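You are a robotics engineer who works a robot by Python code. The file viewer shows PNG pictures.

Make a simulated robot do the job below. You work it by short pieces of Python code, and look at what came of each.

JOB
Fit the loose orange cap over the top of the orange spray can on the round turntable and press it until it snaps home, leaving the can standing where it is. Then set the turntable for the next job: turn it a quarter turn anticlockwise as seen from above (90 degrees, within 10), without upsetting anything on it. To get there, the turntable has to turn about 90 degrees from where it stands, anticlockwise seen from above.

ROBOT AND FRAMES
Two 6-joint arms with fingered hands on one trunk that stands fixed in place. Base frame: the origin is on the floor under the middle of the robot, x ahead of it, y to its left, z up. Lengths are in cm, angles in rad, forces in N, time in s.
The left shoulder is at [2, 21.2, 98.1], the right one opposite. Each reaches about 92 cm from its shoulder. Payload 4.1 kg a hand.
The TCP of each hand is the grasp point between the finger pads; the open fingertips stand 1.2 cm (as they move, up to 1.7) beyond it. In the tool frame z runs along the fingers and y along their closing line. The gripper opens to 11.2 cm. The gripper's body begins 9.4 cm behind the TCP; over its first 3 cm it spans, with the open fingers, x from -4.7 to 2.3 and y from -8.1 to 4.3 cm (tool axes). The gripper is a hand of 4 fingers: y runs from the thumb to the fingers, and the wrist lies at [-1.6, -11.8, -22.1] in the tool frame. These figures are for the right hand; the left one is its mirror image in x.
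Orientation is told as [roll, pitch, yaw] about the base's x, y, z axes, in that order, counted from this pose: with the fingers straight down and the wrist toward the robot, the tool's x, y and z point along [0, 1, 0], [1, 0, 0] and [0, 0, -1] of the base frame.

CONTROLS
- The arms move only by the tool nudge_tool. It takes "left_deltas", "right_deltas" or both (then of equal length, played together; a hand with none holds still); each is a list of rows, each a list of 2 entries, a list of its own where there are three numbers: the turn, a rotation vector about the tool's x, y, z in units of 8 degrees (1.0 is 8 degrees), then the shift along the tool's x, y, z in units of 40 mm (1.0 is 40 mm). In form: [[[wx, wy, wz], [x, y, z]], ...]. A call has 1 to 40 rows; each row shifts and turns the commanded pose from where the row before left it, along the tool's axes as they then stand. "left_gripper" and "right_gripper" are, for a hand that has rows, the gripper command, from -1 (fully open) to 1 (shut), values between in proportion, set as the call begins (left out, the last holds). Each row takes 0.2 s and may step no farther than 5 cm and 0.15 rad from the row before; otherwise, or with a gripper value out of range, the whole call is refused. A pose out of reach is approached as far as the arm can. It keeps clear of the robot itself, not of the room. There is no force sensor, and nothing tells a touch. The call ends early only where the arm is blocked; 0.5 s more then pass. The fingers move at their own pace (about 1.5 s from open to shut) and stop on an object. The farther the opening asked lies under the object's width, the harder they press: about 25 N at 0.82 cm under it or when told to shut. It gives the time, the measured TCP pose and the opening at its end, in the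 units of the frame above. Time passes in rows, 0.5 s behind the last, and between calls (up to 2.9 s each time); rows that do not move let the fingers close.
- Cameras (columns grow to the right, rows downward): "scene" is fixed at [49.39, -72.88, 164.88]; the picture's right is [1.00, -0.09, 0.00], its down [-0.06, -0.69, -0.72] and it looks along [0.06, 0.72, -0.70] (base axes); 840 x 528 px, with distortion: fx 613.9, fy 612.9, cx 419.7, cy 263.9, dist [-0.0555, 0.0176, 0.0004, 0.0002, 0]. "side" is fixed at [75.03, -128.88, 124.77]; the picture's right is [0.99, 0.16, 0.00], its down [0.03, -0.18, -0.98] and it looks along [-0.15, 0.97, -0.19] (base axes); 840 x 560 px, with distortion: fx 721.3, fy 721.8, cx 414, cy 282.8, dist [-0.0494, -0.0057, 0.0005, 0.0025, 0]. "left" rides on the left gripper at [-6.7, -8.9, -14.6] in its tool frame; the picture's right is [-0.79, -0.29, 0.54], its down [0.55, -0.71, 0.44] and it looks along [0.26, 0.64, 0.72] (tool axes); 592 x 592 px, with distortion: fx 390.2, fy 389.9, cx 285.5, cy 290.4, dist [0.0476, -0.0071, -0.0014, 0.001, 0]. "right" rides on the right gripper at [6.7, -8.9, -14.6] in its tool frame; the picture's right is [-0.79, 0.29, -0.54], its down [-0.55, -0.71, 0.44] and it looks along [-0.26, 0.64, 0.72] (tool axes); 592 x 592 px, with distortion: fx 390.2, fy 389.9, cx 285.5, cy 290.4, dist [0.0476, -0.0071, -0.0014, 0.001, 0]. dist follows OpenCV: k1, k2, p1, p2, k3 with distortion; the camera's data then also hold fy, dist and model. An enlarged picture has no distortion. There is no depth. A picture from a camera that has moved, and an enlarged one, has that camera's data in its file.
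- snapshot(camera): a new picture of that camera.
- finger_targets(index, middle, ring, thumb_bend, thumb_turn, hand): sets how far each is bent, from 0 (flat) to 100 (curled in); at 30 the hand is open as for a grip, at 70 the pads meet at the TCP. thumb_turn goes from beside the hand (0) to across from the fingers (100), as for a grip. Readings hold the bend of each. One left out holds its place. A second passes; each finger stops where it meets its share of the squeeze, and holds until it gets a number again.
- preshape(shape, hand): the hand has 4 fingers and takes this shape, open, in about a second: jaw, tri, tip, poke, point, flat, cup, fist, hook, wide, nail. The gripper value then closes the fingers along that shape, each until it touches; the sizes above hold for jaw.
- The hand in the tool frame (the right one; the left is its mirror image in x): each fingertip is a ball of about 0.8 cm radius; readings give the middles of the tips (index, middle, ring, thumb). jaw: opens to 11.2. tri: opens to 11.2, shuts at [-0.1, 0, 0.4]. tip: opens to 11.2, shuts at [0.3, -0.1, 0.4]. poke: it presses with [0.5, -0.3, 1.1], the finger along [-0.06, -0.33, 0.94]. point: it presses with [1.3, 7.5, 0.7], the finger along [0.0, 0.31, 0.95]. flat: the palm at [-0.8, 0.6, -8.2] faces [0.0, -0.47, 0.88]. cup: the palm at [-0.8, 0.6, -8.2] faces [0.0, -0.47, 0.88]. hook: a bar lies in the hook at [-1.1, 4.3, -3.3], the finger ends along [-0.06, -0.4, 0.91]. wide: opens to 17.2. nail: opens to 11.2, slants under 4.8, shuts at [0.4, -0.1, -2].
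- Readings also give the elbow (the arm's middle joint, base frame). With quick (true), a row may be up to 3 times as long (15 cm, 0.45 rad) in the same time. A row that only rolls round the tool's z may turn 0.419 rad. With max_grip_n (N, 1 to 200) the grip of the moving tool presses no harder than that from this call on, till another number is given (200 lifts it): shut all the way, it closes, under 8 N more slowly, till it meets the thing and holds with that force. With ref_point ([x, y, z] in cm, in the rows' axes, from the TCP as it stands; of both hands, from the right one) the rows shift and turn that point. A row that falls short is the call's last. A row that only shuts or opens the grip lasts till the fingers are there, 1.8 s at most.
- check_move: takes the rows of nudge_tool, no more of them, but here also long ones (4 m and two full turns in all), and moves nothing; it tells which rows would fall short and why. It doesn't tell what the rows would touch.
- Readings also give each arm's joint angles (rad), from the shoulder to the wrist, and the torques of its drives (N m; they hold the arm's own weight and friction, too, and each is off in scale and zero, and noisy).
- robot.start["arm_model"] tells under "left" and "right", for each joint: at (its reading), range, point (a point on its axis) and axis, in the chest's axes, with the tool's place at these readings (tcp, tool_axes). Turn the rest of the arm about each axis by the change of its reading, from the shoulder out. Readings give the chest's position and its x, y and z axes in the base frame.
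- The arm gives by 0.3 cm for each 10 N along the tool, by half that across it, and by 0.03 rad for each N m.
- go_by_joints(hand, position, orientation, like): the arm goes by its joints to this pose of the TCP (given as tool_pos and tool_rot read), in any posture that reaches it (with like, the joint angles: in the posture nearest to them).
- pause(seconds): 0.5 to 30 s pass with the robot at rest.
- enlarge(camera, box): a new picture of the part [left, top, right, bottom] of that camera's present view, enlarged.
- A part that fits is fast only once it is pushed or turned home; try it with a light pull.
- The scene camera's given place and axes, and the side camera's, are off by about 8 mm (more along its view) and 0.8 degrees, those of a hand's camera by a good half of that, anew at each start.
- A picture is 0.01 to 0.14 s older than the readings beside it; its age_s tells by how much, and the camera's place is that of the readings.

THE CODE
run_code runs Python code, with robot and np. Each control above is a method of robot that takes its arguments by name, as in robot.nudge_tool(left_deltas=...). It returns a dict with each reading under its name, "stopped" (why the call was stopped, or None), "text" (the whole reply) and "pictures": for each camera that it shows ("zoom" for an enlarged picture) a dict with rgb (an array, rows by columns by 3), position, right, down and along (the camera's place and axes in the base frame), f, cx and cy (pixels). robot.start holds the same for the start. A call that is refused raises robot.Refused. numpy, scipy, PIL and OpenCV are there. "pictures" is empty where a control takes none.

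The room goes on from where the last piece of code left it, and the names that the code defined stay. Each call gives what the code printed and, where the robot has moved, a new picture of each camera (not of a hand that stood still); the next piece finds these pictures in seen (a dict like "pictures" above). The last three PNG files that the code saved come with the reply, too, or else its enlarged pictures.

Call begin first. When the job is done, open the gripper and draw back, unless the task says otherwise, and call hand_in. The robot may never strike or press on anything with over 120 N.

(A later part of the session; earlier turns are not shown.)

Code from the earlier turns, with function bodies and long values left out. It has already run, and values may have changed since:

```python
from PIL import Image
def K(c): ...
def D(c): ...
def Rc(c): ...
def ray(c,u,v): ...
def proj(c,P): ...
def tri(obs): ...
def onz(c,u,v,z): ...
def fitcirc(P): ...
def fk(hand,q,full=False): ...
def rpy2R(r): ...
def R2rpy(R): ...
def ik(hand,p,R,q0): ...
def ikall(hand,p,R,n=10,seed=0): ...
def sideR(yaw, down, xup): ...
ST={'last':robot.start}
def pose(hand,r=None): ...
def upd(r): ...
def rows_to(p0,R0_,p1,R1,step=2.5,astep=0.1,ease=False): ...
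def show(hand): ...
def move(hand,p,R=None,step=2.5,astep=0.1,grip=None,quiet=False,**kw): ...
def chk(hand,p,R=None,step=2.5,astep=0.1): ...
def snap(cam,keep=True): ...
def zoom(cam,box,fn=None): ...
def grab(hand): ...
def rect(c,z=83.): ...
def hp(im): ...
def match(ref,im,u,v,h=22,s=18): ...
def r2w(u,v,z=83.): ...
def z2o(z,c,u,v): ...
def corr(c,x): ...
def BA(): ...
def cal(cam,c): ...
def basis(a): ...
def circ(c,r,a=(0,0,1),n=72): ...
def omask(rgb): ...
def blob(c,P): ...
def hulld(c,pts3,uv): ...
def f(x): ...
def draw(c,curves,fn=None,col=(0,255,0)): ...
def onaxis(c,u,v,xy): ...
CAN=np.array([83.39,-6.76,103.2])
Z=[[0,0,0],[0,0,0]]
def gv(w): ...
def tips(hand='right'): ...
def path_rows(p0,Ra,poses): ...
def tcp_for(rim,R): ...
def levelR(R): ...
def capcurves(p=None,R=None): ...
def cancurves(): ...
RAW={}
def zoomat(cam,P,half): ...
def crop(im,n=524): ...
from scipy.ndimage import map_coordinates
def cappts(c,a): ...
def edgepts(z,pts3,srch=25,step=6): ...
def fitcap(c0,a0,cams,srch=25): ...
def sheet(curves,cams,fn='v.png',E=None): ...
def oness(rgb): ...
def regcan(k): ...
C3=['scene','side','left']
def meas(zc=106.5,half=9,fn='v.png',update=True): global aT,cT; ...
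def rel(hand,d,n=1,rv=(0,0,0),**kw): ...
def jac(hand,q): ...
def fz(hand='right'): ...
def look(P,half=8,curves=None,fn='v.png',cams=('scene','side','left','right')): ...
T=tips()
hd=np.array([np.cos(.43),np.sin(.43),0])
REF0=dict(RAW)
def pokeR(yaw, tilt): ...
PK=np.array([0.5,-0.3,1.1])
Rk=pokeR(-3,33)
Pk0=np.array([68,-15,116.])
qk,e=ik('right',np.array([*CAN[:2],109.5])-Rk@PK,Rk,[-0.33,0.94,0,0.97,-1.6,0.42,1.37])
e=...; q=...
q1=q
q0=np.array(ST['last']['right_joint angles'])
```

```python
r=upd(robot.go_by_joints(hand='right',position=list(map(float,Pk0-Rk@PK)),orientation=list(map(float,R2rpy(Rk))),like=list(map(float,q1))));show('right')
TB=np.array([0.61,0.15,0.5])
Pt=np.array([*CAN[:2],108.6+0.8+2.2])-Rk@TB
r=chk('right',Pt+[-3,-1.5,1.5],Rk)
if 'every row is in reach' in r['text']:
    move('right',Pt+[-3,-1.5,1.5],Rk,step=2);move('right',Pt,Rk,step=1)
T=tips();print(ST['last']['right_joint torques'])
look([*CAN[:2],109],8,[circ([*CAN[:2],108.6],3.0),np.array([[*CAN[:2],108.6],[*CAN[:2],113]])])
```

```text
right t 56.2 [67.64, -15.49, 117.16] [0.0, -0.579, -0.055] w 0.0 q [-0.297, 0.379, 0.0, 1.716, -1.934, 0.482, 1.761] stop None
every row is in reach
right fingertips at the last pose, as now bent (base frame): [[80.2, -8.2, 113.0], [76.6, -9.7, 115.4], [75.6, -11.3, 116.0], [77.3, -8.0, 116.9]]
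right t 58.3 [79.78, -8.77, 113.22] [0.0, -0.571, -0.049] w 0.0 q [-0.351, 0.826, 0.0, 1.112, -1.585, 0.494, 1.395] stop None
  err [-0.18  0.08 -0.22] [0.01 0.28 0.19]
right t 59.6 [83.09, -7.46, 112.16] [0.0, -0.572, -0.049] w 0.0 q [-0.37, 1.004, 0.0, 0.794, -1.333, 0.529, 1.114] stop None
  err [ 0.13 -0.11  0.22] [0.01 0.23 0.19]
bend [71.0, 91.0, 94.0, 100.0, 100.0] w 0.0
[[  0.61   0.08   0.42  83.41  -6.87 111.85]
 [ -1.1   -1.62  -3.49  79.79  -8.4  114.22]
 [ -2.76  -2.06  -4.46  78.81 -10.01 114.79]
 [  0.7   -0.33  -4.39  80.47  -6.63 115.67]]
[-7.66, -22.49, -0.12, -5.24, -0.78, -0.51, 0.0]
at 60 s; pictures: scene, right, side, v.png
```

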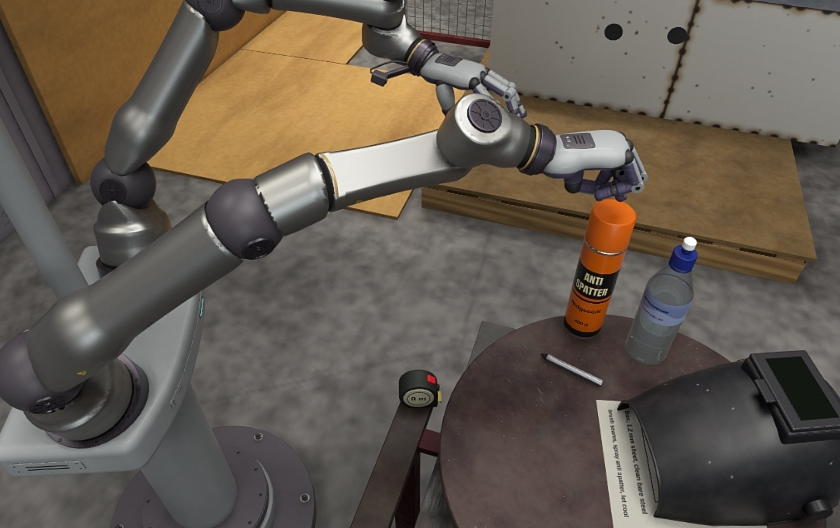

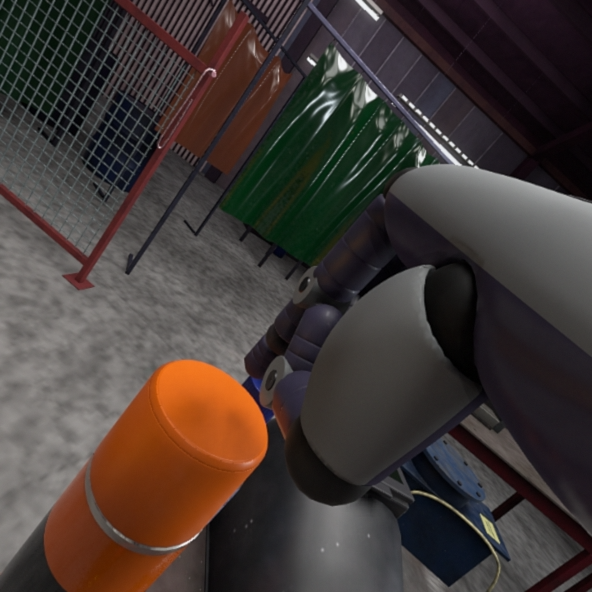

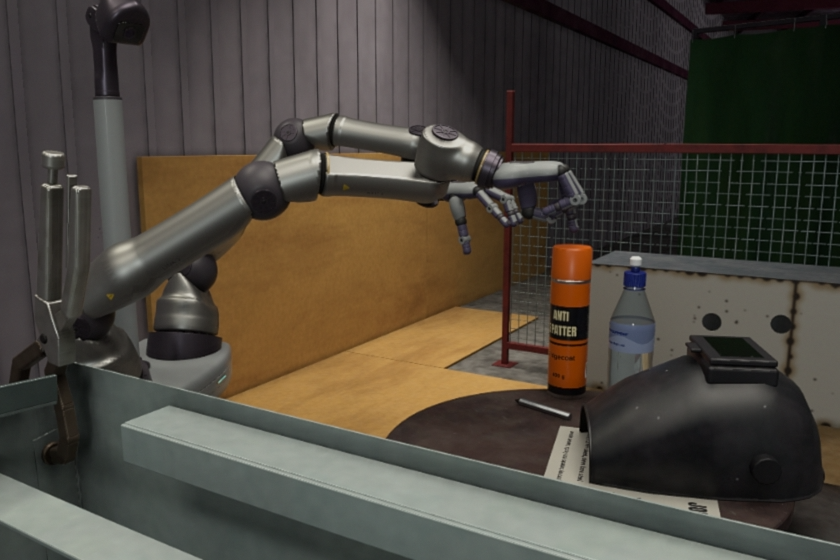

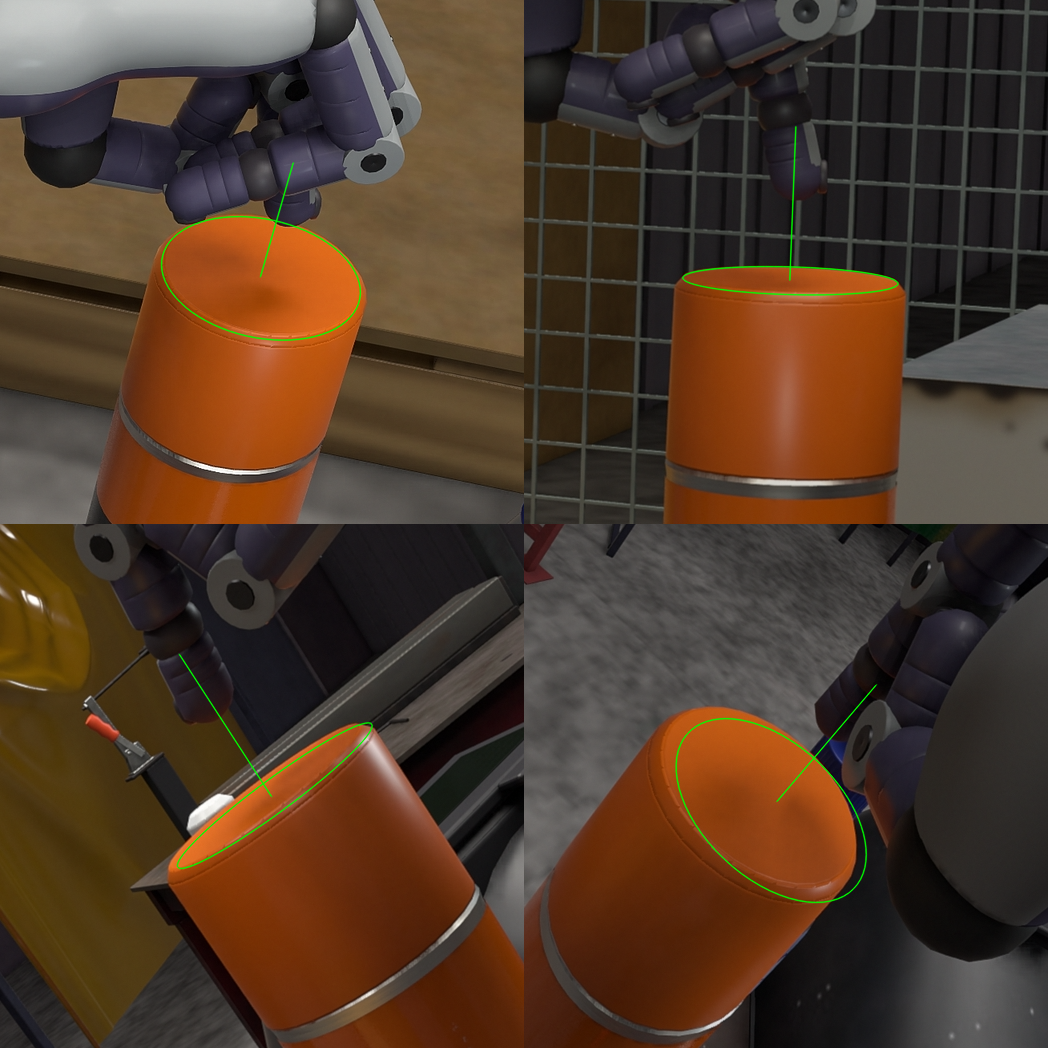

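```python
r=rel('right',[-0.15,0,-1.7],4,max_grip_n=200);tq0=np.array(r['right_joint torques'])
ims=[];hist=[]
for i in range(8):
    r=rel('right',[0,0,-.3],2);F=fz();print('  tip',r['right_fingertips'][0],r['right_bend'][0])
    if F[2]>2:
        z=zoomat('side',[*CAN[:2],106],5.5);ims.append(crop(z['rgb'])[:,60:-60])
    if F[2]>13 or np.hypot(*F[:2])>6 or r['stopped']:break
if ims:Image.fromarray(np.hstack(ims[-4:])).save('w.png')
T=tips()
```

```text
right t 60.9 [82.95, -7.39, 110.38] [0.0, -0.571, -0.05] w 0.0 q [-0.346, 0.976, 0.0, 0.916, -1.504, 0.49, 1.3] stop None
  tq [-8.26, -21.79, -0.31, -5.53, -0.66, -0.37, 0.02]
right t 61.5 [83.03, -7.35, 110.03] [0.0, -0.571, -0.05] w 0.0 q [-0.342, 0.974, 0.0, 0.93, -1.525, 0.487, 1.325] stop None
  tq [-7.27, -22.5, -0.16, -5.68, -0.66, -0.42, 0.01]
  force on hand [-1.58  0.26 -0.12]
  tip [0.61, 0.08, 0.42] 71.0
right t 62.1 [82.97, -7.59, 109.72] [0.002, -0.571, -0.05] w 0.0 q [-0.337, 0.969, 0.0, 0.949, -1.555, 0.482, 1.354] stop None
  tq [-7.62, -22.1, -0.14, -5.35, -0.56, -0.34, -0.03]
  force on hand [0.3  0.25 0.3 ]
  tip [0.61, 0.08, 0.42] 71.0
right t 62.8 [82.94, -7.42, 109.55] [0.0, -0.575, -0.049] w 0.0 q [-0.335, 0.965, 0.0, 0.96, -1.576, 0.478, 1.375] stop None
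  tq [-6.58, -19.81, -0.25, -4.43, -0.33, -0.34, -0.09]
  force on hand [-2.48  0.01  2.96]
  tip [0.61, 0.08, 0.42] 71.0
right t 63.5 [82.96, -7.38, 109.5] [0.002, -0.577, -0.051] w 0.0 q [-0.332, 0.963, 0.0, 0.97, -1.593, 0.475, 1.396] stop None
  tq [-6.24, -17.76, -0.26, -3.38, -0.22, -0.18, -0.08]
  force on hand [-2.85  0.09  5.14]
  tip [0.54, 0.11, 0.35] 71.0
right t 64.2 [82.95, -7.38, 109.47] [0.005, -0.581, -0.052] w 0.0 q [-0.33, 0.96, 0.0, 0.981, -1.616, 0.471, 1.421] stop None
  tq [-5.42, -15.0, -0.33, -2.23, 0.05, -0.09, -0.2]
  force on hand [-4.41  0.06  8.21]
  tip [0.54, 0.11, 0.35] 71.0
right t 64.9 [82.86, -7.34, 109.47] [0.009, -0.585, -0.052] w 0.0 q [-0.326, 0.955, 0.0, 0.995, -1.646, 0.468, 1.45] stop None
  tq [-4.48, -11.77, -0.2, -0.69, 0.39, -0.02, -0.29]
  force on hand [-5.72 -0.01 11.95]
  tip [0.59, 0.2, 0.38] 71.0
right t 65.3 [82.88, -7.34, 109.47] [0.008, -0.588, -0.051] w 0.0 q [-0.325, 0.953, 0.0, 0.998, -1.656, 0.466, 1.461] stop None
  tq [-3.67, -9.82, -0.11, 0.22, 0.6, 0.03, -0.36]
  force on hand [-7.02  0.01 14.29]
  tip [0.59, 0.2, 0.38] 71.0
bend [71.0, 91.0, 94.0, 100.0, 100.0] w 0.0
[[  0.59   0.2    0.38  83.28  -6.77 109.27]
 [ -1.1   -1.62  -3.49  79.55  -8.3  111.47]
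 [ -2.76  -2.06  -4.46  78.57  -9.92 112.02]
 [  0.7   -0.33  -4.39  80.2   -6.54 112.94]]
at 65 s; pictures: scene, right, side, w.png
```

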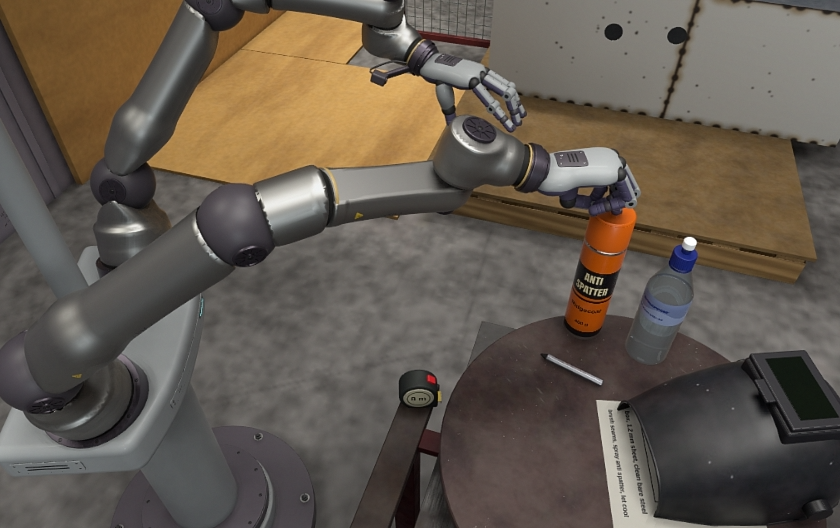

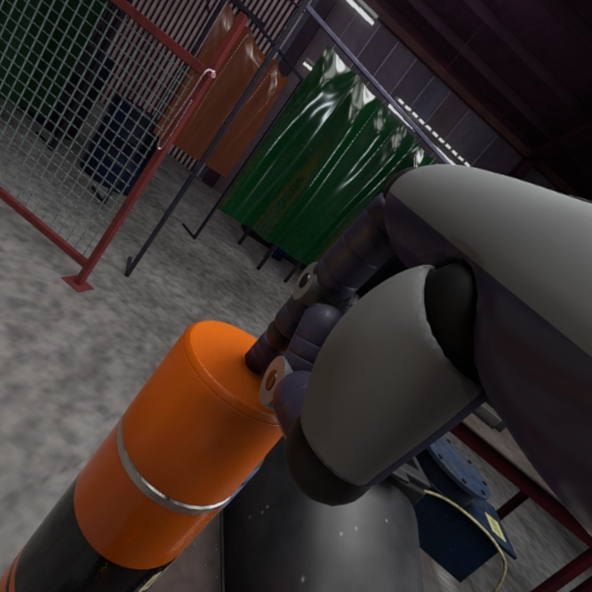

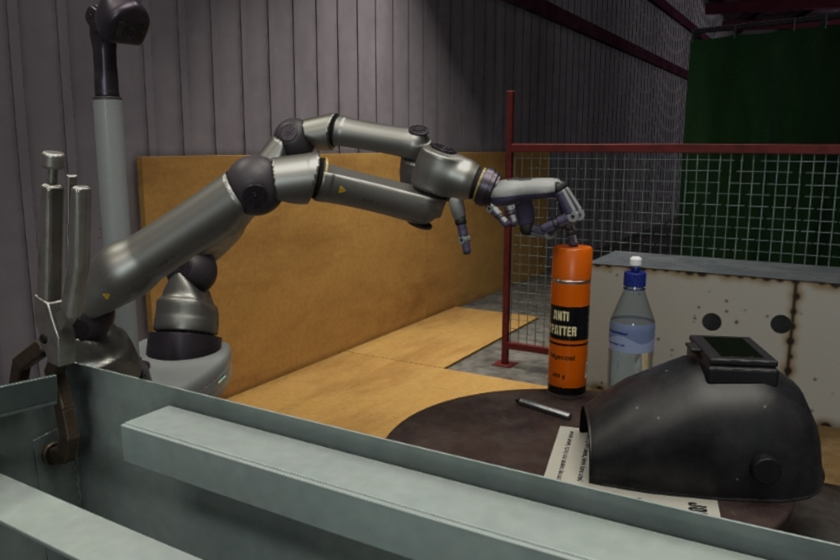

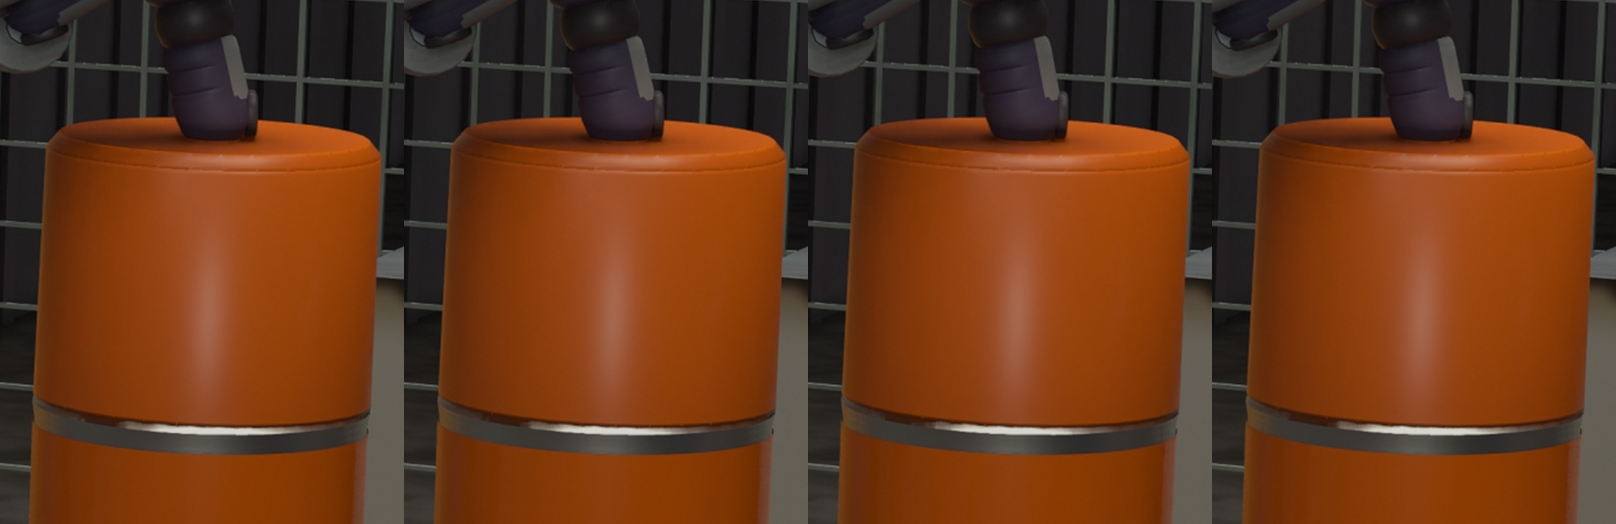

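```python
def gapm(z):
    o=oness(z['rgb']);out=[]
    for dx in(-2.2,2.2):
        zs=np.arange(109.6,101.5,-.01);yy=-np.sqrt(3.28**2-dx**2)
        uv=proj(z,np.c_[np.full(len(zs),CAN[0]+dx),np.full(len(zs),CAN[1]+yy),zs]);v=map_coordinates(o,[uv[:,1],uv[:,0]],order=1)
        on=v>.5;k=np.where(on[1:]!=on[:-1])[0];out.append(zs[k][[0,-2,-1]] if len(k)>=3 else zs[k])
    xs=np.arange(-4.5,4.5,.01);uv=proj(z,np.c_[CAN[0]+xs,np.full(len(xs),CAN[1]),np.full(len(xs),106.)]);v=map_coordinates(o,[uv[:,1],uv[:,0]],order=1)>.5
    return out,xs[v][[0,-1]].mean()
print('ref',gapm(REF0['side']));print('now',gapm(RAW['side']))
ims=[];g0,x0=gapm(RAW['side'])
for i in range(7):
    r=rel('right',[0,0,-.3],2);F=fz();print('  tip',r['right_fingertips'][0],r['right_bend'][0])
    z=zoomat('side',[*CAN[:2],106],5.5);ims.append(crop(z['rgb'])[:,60:-60]);g,x=gapm(z);print('  ',g,x)
    if F[2]>36 or abs(x-x0)>.3 or r['stopped'] or g[0][0]<g0[0][0]-.09:break
Image.fromarray(np.hstack(ims[-4:])).save('w.png');T=tips()
```

```text
ref ([array([109.25, 103.41, 102.85]), array([109.15, 103.35, 102.87])], np.float64(0.00499999999990397))
now ([array([109.23, 103.26, 102.85]), array([109.15, 103.34, 102.85])], np.float64(0.054999999999902904))
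right t 66.1 [82.86, -7.36, 109.44] [0.012, -0.591, -0.055] w 0.0 q [-0.321, 0.949, 0.0, 1.009, -1.681, 0.463, 1.489] stop None
  tq [-2.55, -7.06, -0.19, 1.68, 0.78, 0.17, -0.43]
  force on hand [-8.41  0.34 17.58]
  tip [0.59, 0.2, 0.38] 71.0
   [array([109.23, 103.26, 102.84]), array([109.15, 103.34, 102.85])] 0.054999999999902904
right t 67.0 [82.82, -7.36, 109.43] [0.015, -0.596, -0.058] w 0.0 q [-0.318, 0.946, 0.0, 1.019, -1.705, 0.459, 1.515] stop None
  tq [-1.59, -3.22, -0.08, 3.05, 1.13, 0.24, -0.53]
  force on hand [-11.11   0.36  21.64]
  tip [0.59, 0.2, 0.38] 71.0
   [array([109.23, 103.26, 102.84]), array([109.14, 103.34, 102.85])] 0.039999999999903224
right t 67.9 [82.81, -7.34, 109.43] [0.016, -0.599, -0.057] w 0.0 q [-0.316, 0.944, 0.0, 1.025, -1.723, 0.459, 1.532] stop None
  tq [-1.25, -0.62, -0.32, 4.06, 1.25, 0.11, -0.62]
  force on hand [-13.39  -0.17  24.19]
  tip [0.59, 0.2, 0.38] 71.0
   [array([109.23, 103.26, 102.84]), array([109.14, 103.33, 102.85])] 0.029999999999903437
right t 68.8 [82.84, -7.37, 109.42] [0.014, -0.605, -0.059] w 0.0 q [-0.312, 0.942, 0.0, 1.035, -1.756, 0.457, 1.564] stop None
  tq [0.64, 1.77, -0.3, 5.49, 1.55, 0.43, -0.8]
  force on hand [-13.36   1.41  27.62]
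  tip [0.59, 0.2, 0.38] 71.0
   [array([109.23, 103.25, 102.83]), array([109.14, 103.33, 102.84])] 0.03499999999990333
right t 69.7 [82.74, -7.45, 109.41] [0.017, -0.609, -0.06] w 0.0 q [-0.309, 0.937, 0.0, 1.047, -1.782, 0.456, 1.592] stop None
  tq [1.35, 4.42, -0.19, 6.96, 1.81, 0.42, -0.86]
  force on hand [-13.49   1.63  30.82]
  tip [0.59, 0.2, 0.38] 71.0
   [array([109.23, 103.25, 102.83]), array([109.14, 103.32, 102.84])] 0.039999999999903224
right t 70.2 [82.75, -7.43, 109.41] [0.017, -0.612, -0.063] w 0.0 q [-0.309, 0.937, 0.0, 1.049, -1.794, 0.456, 1.606] stop None
  tq [2.0, 6.55, -0.18, 7.91, 1.96, 0.02, -0.9]
  force on hand [-16.73   0.38  33.24]
  tip [0.59, 0.2, 0.38] 71.0
   [array([109.23, 103.26, 102.84]), array([109.14, 103.33, 102.85])] 0.03499999999990333
right t 71.0 [82.67, -7.49, 109.16] [0.022, -0.617, -0.065] w 0.0 q [-0.304, 0.93, 0.0, 1.068, -1.834, 0.456, 1.648] stop None
  tq [3.15, 9.97, -0.46, 9.69, 2.16, -0.09, -1.02]
  force on hand [-18.21   0.7   37.28]
  tip [0.64, 0.3, 0.44] 70.0
   [array([109.23, 103.26, 102.84]), array([109.14, 103.31, 102.85])] 0.039999999999903224
bend [70.0, 91.0, 94.0, 100.0, 100.0] w 0.0
[[  0.64   0.3    0.44  83.2   -6.87 108.99]
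 [ -1.1   -1.62  -3.49  79.27  -8.45 111.05]
 [ -2.76  -2.06  -4.46  78.27 -10.07 111.56]
 [  0.7   -0.33  -4.39  79.9   -6.71 112.56]]
at 71 s; pictures: scene, side, w.png
```

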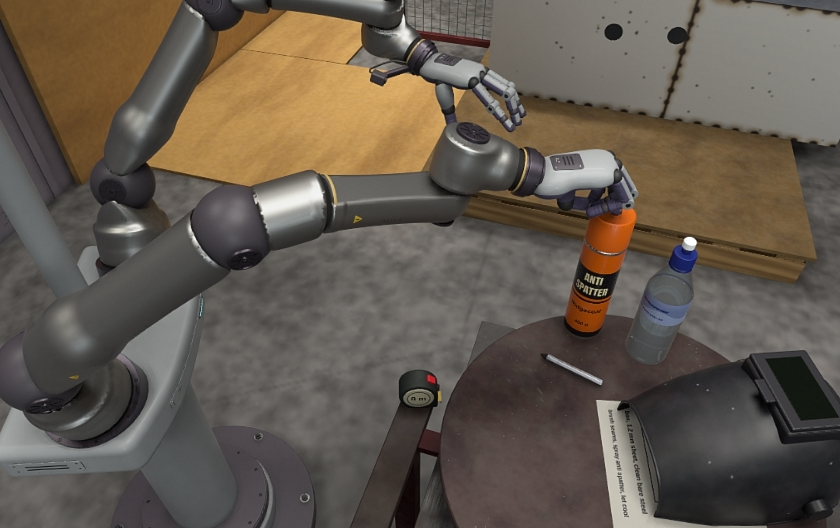

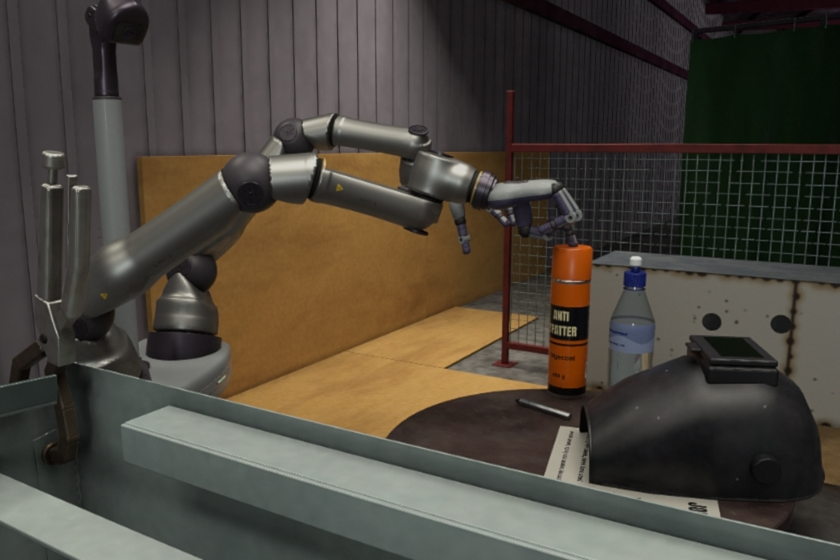

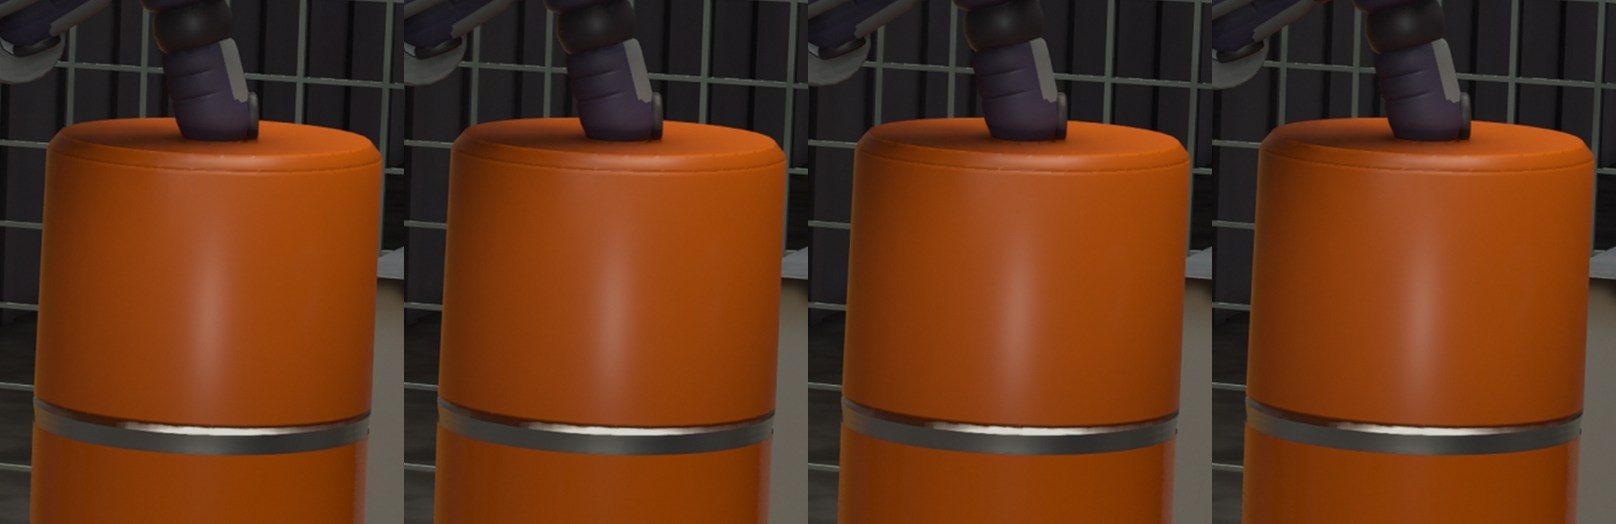

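```python
for dz,n in((1.5,5),(1.5,5),(1.0,4),(3,4)):
    r=rel('right',[0,0,dz],n);fz()
look([*CAN[:2],104.5],4.2,None,cams=C3)
print(gapm(zoomat('side',[*CAN[:2],106],5.5)))
def sideRL(yaw,down,xup): return sideR(yaw,down,xup)
print(ST['last']['left_joint angles'])
for yaw in(-70,-55,-40,-25):
  for down in(-10,0,10):
    R=sideR(yaw,down,-1);print(yaw,down,ikall('left',np.array([*CAN[:2],106])-0.4*R[:,2],R,5))
```

```text
right t 72.2 [82.81, -7.41, 109.55] [0.011, -0.601, -0.059] w 0.0 q [-0.318, 0.946, 0.0, 1.025, -1.726, 0.461, 1.534] stop None
  tq [-2.15, -2.48, -0.29, 3.41, 1.25, 0.27, -0.63]
  force on hand [-8.81  0.6  22.21]
right t 73.7 [82.88, -7.29, 109.92] [0.004, -0.586, -0.052] w 0.0 q [-0.333, 0.962, 0.0, 0.965, -1.6, 0.476, 1.401] stop None
  tq [-5.25, -13.25, -0.16, -1.61, 0.32, 0.17, -0.34]
  force on hand [-3.34  0.53  9.97]
right t 75.0 [83.05, -7.31, 110.19] [-0.002, -0.576, -0.049] w 0.0 q [-0.344, 0.974, 0.0, 0.925, -1.524, 0.489, 1.319] stop None
  tq [-7.6, -21.7, -0.27, -6.02, -0.66, -0.32, -0.04]
  force on hand [-2.09  0.49 -0.03]
right t 76.6 [83.1, -7.34, 113.19] [-0.002, -0.576, -0.049] w 0.0 q [-0.384, 1.018, 0.0, 0.728, -1.262, 0.555, 1.03] stop None
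  tq [-7.31, -21.67, -0.37, -5.18, -0.82, -0.58, 0.02]
  force on hand [-3.95  0.04  0.37]
([array([109.25, 103.37, 102.84]), array([109.15, 103.3 , 102.86])], np.float64(0.00499999999990397))
[-0.019, 0.522, 0.0, 1.237, 0.768, 0.553, -1.272]
-70 -10 [array([-0.26,  1.24,  0.  ,  0.93, -0.56, -0.62,  1.84]), array([-0.15,  1.29,  0.  ,  0.5 ,  1.91,  0.46, -0.58])]
-70 0 [array([-0.27,  1.18,  0.  ,  0.96, -0.66, -0.45,  1.83]), array([-0.21,  1.23,  0.  ,  0.49,  1.43,  0.34, -0.22])]
-70 10 [array([-0.28,  1.13,  0.  ,  0.95, -0.85, -0.28,  1.92]), array([-0.29,  1.2 ,  0.  ,  0.49,  0.78,  0.29,  0.33])]
-55 -10 [array([-0.38,  1.21,  0.  ,  0.97,  0.07, -0.63,  1.29]), array([-0.18,  1.21,  0.  ,  0.91,  2.86,  0.6 , -1.56])]
-55 0 [array([-0.39,  1.14,  0.  ,  0.94,  0.23, -0.42,  1.04])]
-55 10 [array([-0.31,  1.11,  0.  ,  0.7 ,  1.54, -0.07, -0.4 ])]
-40 -10 [array([-0.46,  1.25,  0.  ,  0.85,  0.57, -0.73,  0.84])]
-40 0 [array([-0.46,  1.18,  0.  ,  0.82,  0.83, -0.57,  0.49]), array([-0.3 ,  1.15,  0.  ,  1.12, -2.76,  0.72, -2.21])]
-40 10 [array([-0.44,  1.14,  0.  ,  0.72,  1.31, -0.46, -0.1 ]), array([-0.33,  1.1 ,  0.  ,  1.13, -2.53,  0.6 , -2.51])]
-25 -10 [array([-0.53,  1.38,  0.  ,  0.54,  0.93, -0.87,  0.45]), array([-0.39,  1.33,  0.  ,  0.95, -2.52,  1.05, -2.28])]
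-25 0 [array([-0.53,  1.31,  0.  ,  0.56,  1.16, -0.8 ,  0.15]), array([-0.42,  1.25,  0.  ,  1.03, -2.37,  0.96, -2.48])]
-25 10 [array([-0.51,  1.28,  0.  ,  0.47,  1.47, -0.77, -0.25]), array([-0.45,  1.21,  0.  ,  1.02, -2.15,  0.88, -2.75])]
at 77 s; pictures: scene, right, side, v.png
```

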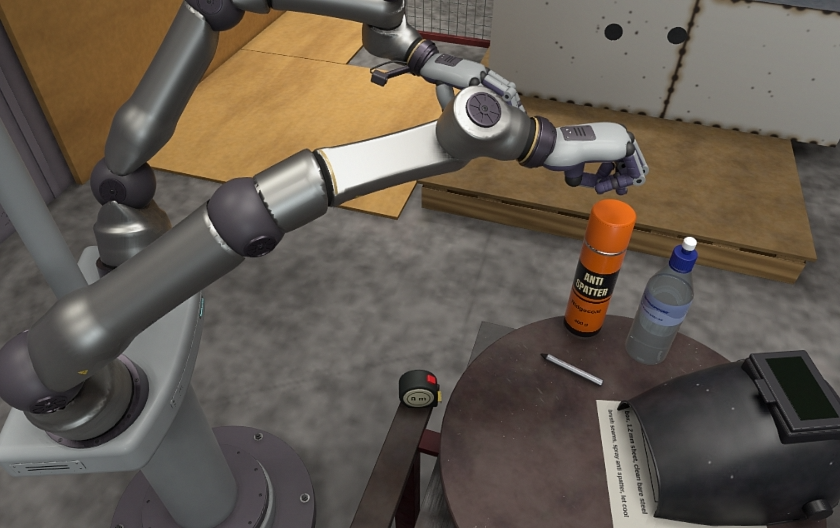

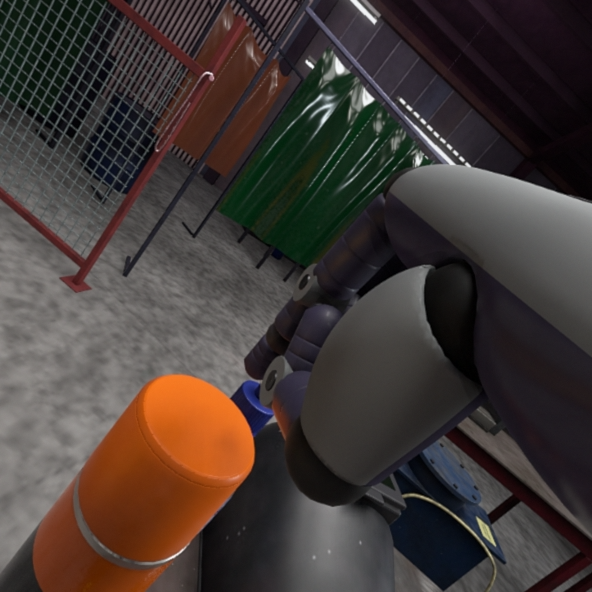

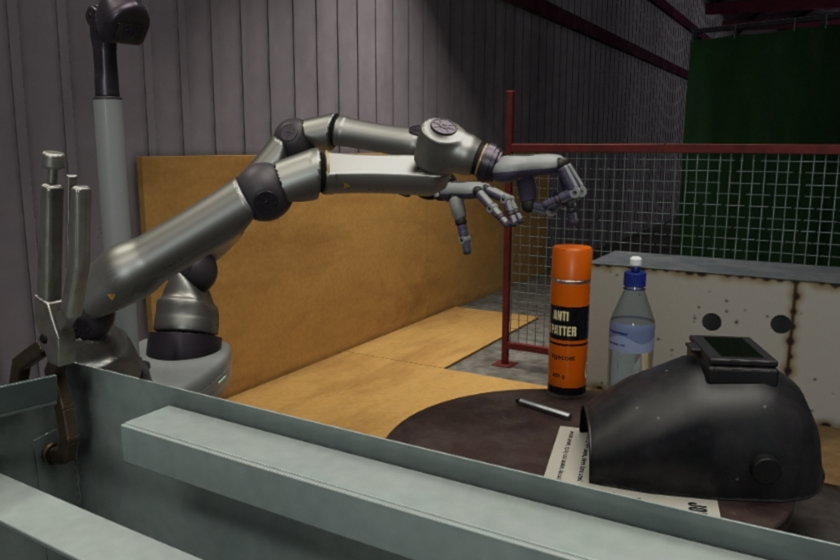

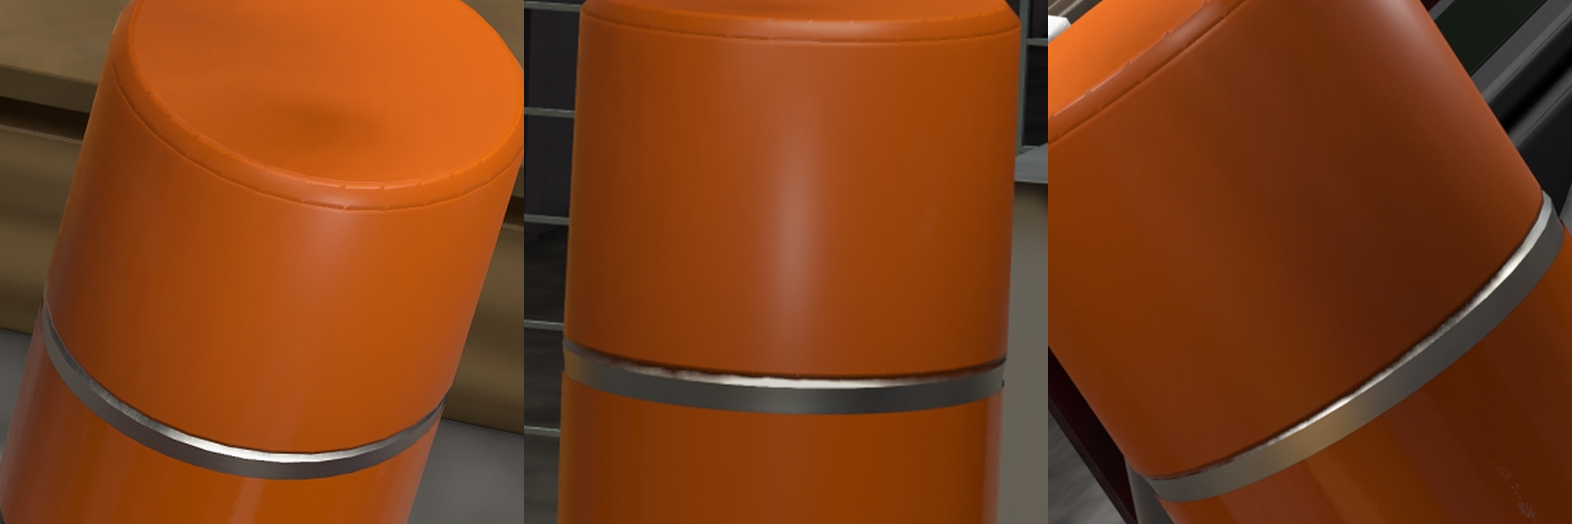

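```python
move('right',[76,-14,116],Rk,step=2);move('right',[64,-28,118],Rk,step=2.5)
RLg=sideR(-50,0,-1);PLg=np.array([*CAN[:2],106.2])-0.5*RLg[:,2];PLp=PLg-14*RLg[:,2]+[0,0,1]
q,e=ik('left',PLg,RLg,[-0.41,1.15,0,0.9,0.45,-0.45,0.85]);print(q,e)
for s_ in(.33,.66,1):
    q,e=ik('left',PLg+(PLp-PLg)*s_,RLg,q);print(q,e)
q1=q;q0=np.array(ST['last']['left_joint angles'])
for s_ in np.linspace(0,1,7):
    p,R,J=fk('left',q0+(q1-q0)*s_,True);print(round(s_,2),p,'cam',p+R@[-6.7,-8.9,-14.6],'wrist',J[5])
```

```text
right t 78.2 [75.93, -13.99, 115.97] [-0.003, -0.578, -0.049] w 0.0 q [-0.295, 0.628, 0.0, 1.351, -1.71, 0.447, 1.506] stop None
  err [-0.07  0.01 -0.03] [-0.15 -0.11  0.1 ]
right t 80.2 [63.91, -27.89, 117.84] [0.006, -0.581, -0.064] w 0.0 q [-0.021, 0.192, 0.0, 1.808, -2.138, 0.222, 1.848] stop None
  err [-0.09  0.11 -0.16] [ 0.27 -0.31 -0.48]
[-0.41  1.14  0.    0.91  0.48 -0.45  0.81] 2.5432728304409745e-14
[-0.39  1.    0.    1.22  0.32 -0.59  0.97] 3.2699691002827e-14
[-0.36  0.88  0.    1.45  0.23 -0.7   1.07] 7.042662593110292e-12
[-0.32  0.78  0.    1.65  0.15 -0.78  1.13] 1.8559591221067742e-12
0.0 [ 68.02  19.14 106.99] cam [ 51.74  22.45 114.82] wrist [ 51.33  32.98 119.74]
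0.17 [ 69.86  17.72 104.13] cam [ 54.44  18.86 114.04] wrist [ 52.08  29.81 117.18]
0.33 [ 71.76  16.02 102.47] cam [ 57.07  15.95 113.49] wrist [ 52.48  26.58 114.7 ]
0.5 [ 73.51  13.91 102.07] cam [ 59.01  13.7  113.34] wrist [ 52.55  23.31 112.31]
0.67 [ 74.75  11.25 102.89] cam [ 59.83  11.97 113.57] wrist [ 52.28  20.06 109.99]
0.83 [ 75.05   8.02 104.72] cam [ 59.37  10.68 113.91] wrist [ 51.69  16.84 107.74]
1.0 [ 74.07   4.35 107.2 ] cam [ 57.87   9.81 113.9 ] wrist [ 50.78  13.71 105.55]
at 80 s; pictures: scene, right, side
```

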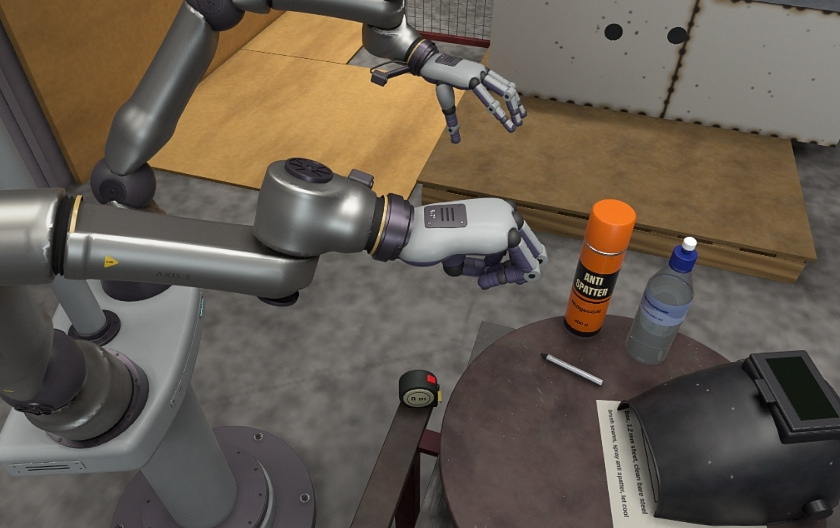

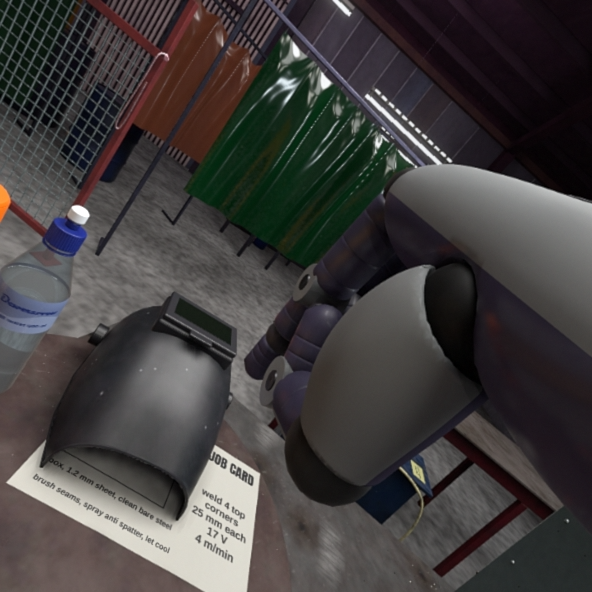

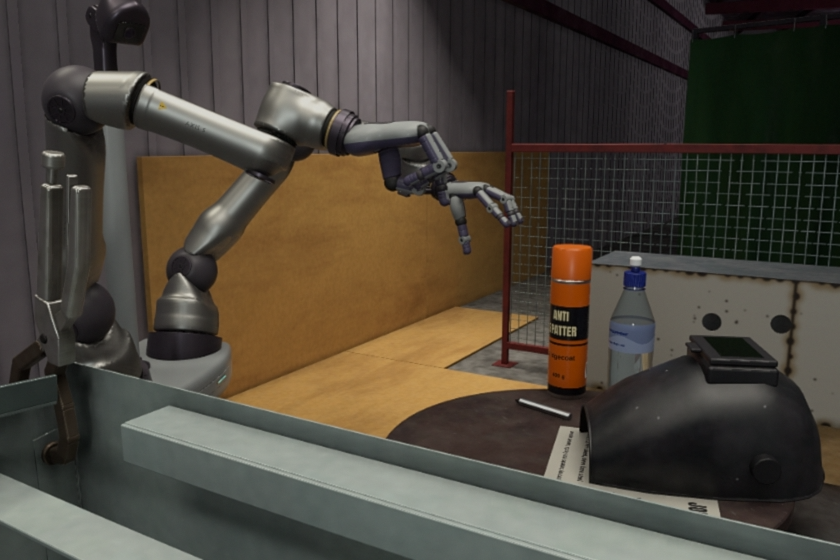

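```python
r=upd(robot.go_by_joints(hand='left',position=list(map(float,PLp)),orientation=list(map(float,R2rpy(RLg))),like=list(map(float,q1))));show('left')
pp,RR=pose('left');print(pp-PLp)
if np.linalg.norm(pp-PLp)<1:
    move('left',PLg-5*RLg[:,2],RLg,step=1.5);move('left',PLg,RLg,step=1)
    r=upd(robot.nudge_tool(left_deltas=[Z]*3,left_gripper=gv(8.0),max_grip_n=12))
T=tips('left');print(np.linalg.norm(T[:,:2]-CAN[:2],axis=1));p,R=pose('left');print('axis in tool',R.T@(np.r_[CAN[:2],p[2]]-p))
look([*CAN[:2],105.5],8,None,cams=C3)
```

```text
left t 83.4 [74.09, 4.36, 107.24] [-1.575, -0.001, 0.701] w 11.17 q [-0.319, 0.784, 0.0, 1.642, 0.148, -0.787, 1.134] stop None
[0.02 0.01 0.04]
left t 85.3 [79.8, -2.49, 106.23] [-1.568, 0.004, 0.698] w 11.17 q [-0.387, 0.997, 0.0, 1.237, 0.309, -0.602, 0.988] stop None
  err [-0.05  0.06  0.03] [-0.02  0.28 -0.01]
left t 87.0 [83.05, -6.52, 106.22] [-1.575, -0.003, 0.696] w 11.17 q [-0.415, 1.147, 0.0, 0.904, 0.473, -0.447, 0.813] stop None
  err [-0.02 -0.14  0.02] [-0.07 -0.29 -0.12]
bend [42.0, 41.0, 41.0, 41.0, 99.0] w 8.06
[[ -1.02   4.66   0.43  86.9   -3.85 107.24]
 [  1.1    4.78   0.44  87.01  -3.78 105.12]
 [  3.29   4.8   -0.07  86.71  -3.38 102.92]
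 [ -0.02  -4.87   0.32  79.52  -9.88 106.21]]
[4.56 4.68 4.73 4.97]
axis in tool [0.   0.1  0.41]
at 89 s; pictures: scene, left, side, v.png
```

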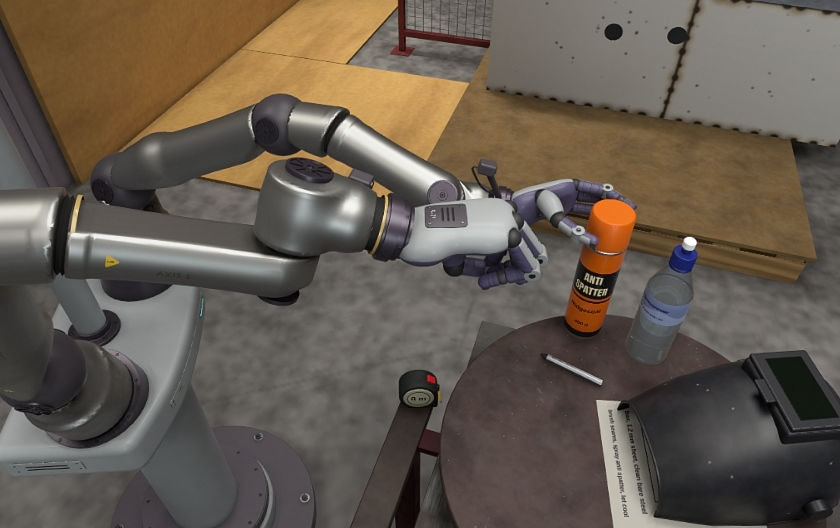

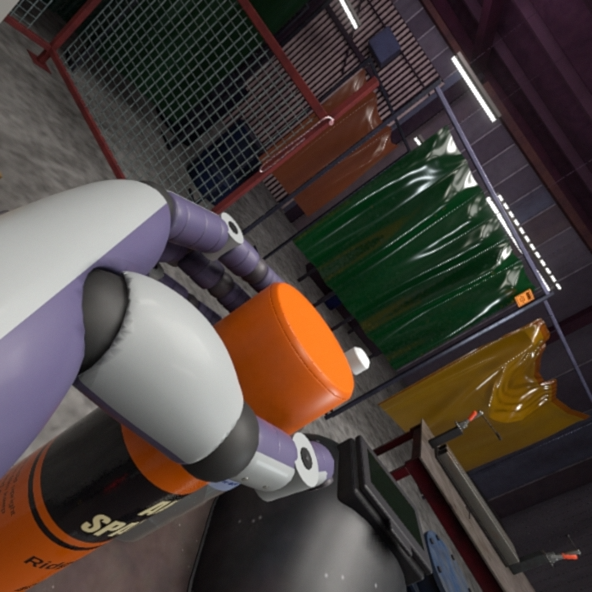

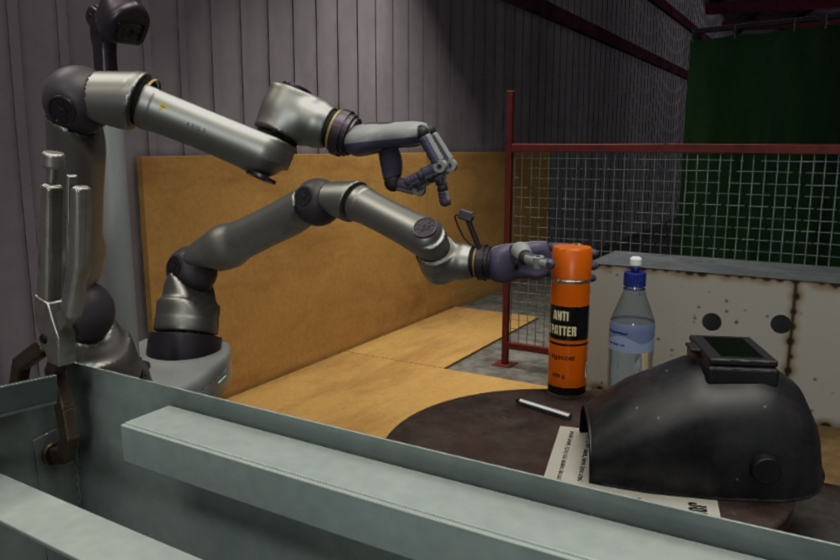

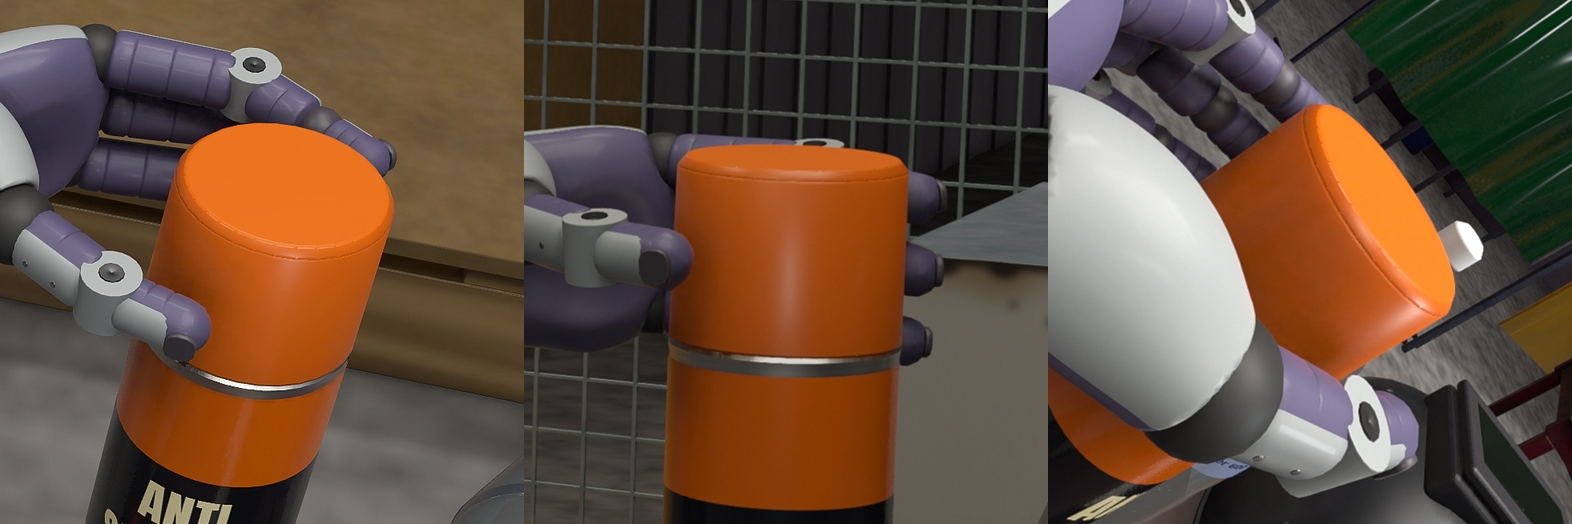

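```python
r=upd(robot.nudge_tool(left_deltas=[[[0,0,0],[0,-0.15/4,0.05/4]]]))
r=upd(robot.finger_targets(index=60,middle=60,ring=33,thumb_bend=60,hand='left'));r=upd(robot.pause(seconds=0.6));T=tips('left')
tq0=np.array(r['left_joint torques']);print(tq0)
z=zoomat('side',[*CAN[:2],104],5.5);print(gapm(z));ims=[crop(z['rgb'])[:,60:-60]]
for i in range(3):
    r=rel('left',[0,0,.15],1);r=upd(robot.pause(seconds=0.5));F=fz('left')
    z=zoomat('side',[*CAN[:2],104],5.5);print(gapm(z));ims.append(crop(z['rgb'])[:,60:-60])
    if F[2]<-3.5:break
Image.fromarray(np.hstack(ims)).save('w.png');T=tips('left')
```

```text
bend [44.0, 44.0, 33.0, 39.0, 99.0] w 6.7
[[ -1.02   4.4    0.51  86.6   -4.17 107.13]
 [  1.09   4.35   0.62  86.63  -4.28 105.02]
 [  3.37   5.9    0.12  87.51  -2.91 102.74]
 [ -0.15  -3.82   0.49  80.27  -9.41 106.24]]
[-10.32 -19.36  -1.14  -9.42  -0.95  -0.95   0.05]
([array([109.22, 103.28, 102.86]), array([109.17, 103.28, 102.83])], np.float64(0.754999999999888))
left t 91.1 [82.99, -6.58, 106.1] [-1.573, 0.0, 0.694] w 6.7 q [-0.417, 1.148, 0.0, 0.902, 0.48, -0.445, 0.806] stop None
  tq [-10.82, -21.22, -1.01, -10.77, -1.05, -1.23, 0.09]
  force on hand [-4.47  1.66 -3.39]
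([array([109.2 , 103.3 , 102.86]), array([109.19, 103.3 , 102.81])], np.float64(0.8649999999998856))
left t 92.2 [83.16, -6.62, 106.25] [-1.573, -0.001, 0.695] w 6.7 q [-0.417, 1.147, 0.0, 0.897, 0.487, -0.442, 0.801] stop None
  tq [-11.49, -22.2, -1.01, -11.57, -1.2, -1.51, 0.17]
  force on hand [-3.05  1.19 -3.64]
([array([109.27, 103.48, 102.95]), array([109.34, 103.45, 102.96])], np.float64(0.8999999999998849))
bend [44.0, 43.0, 33.0, 39.0, 99.0] w 6.7
[[ -1.02   4.4    0.51  86.86  -4.19 107.28]
 [  1.09   4.35   0.62  86.9   -4.31 105.17]
 [  3.37   5.9    0.12  87.78  -2.94 102.89]
 [  0.    -3.77   0.62  80.66  -9.51 106.25]]
at 93 s; pictures: scene, left, side, w.png
```

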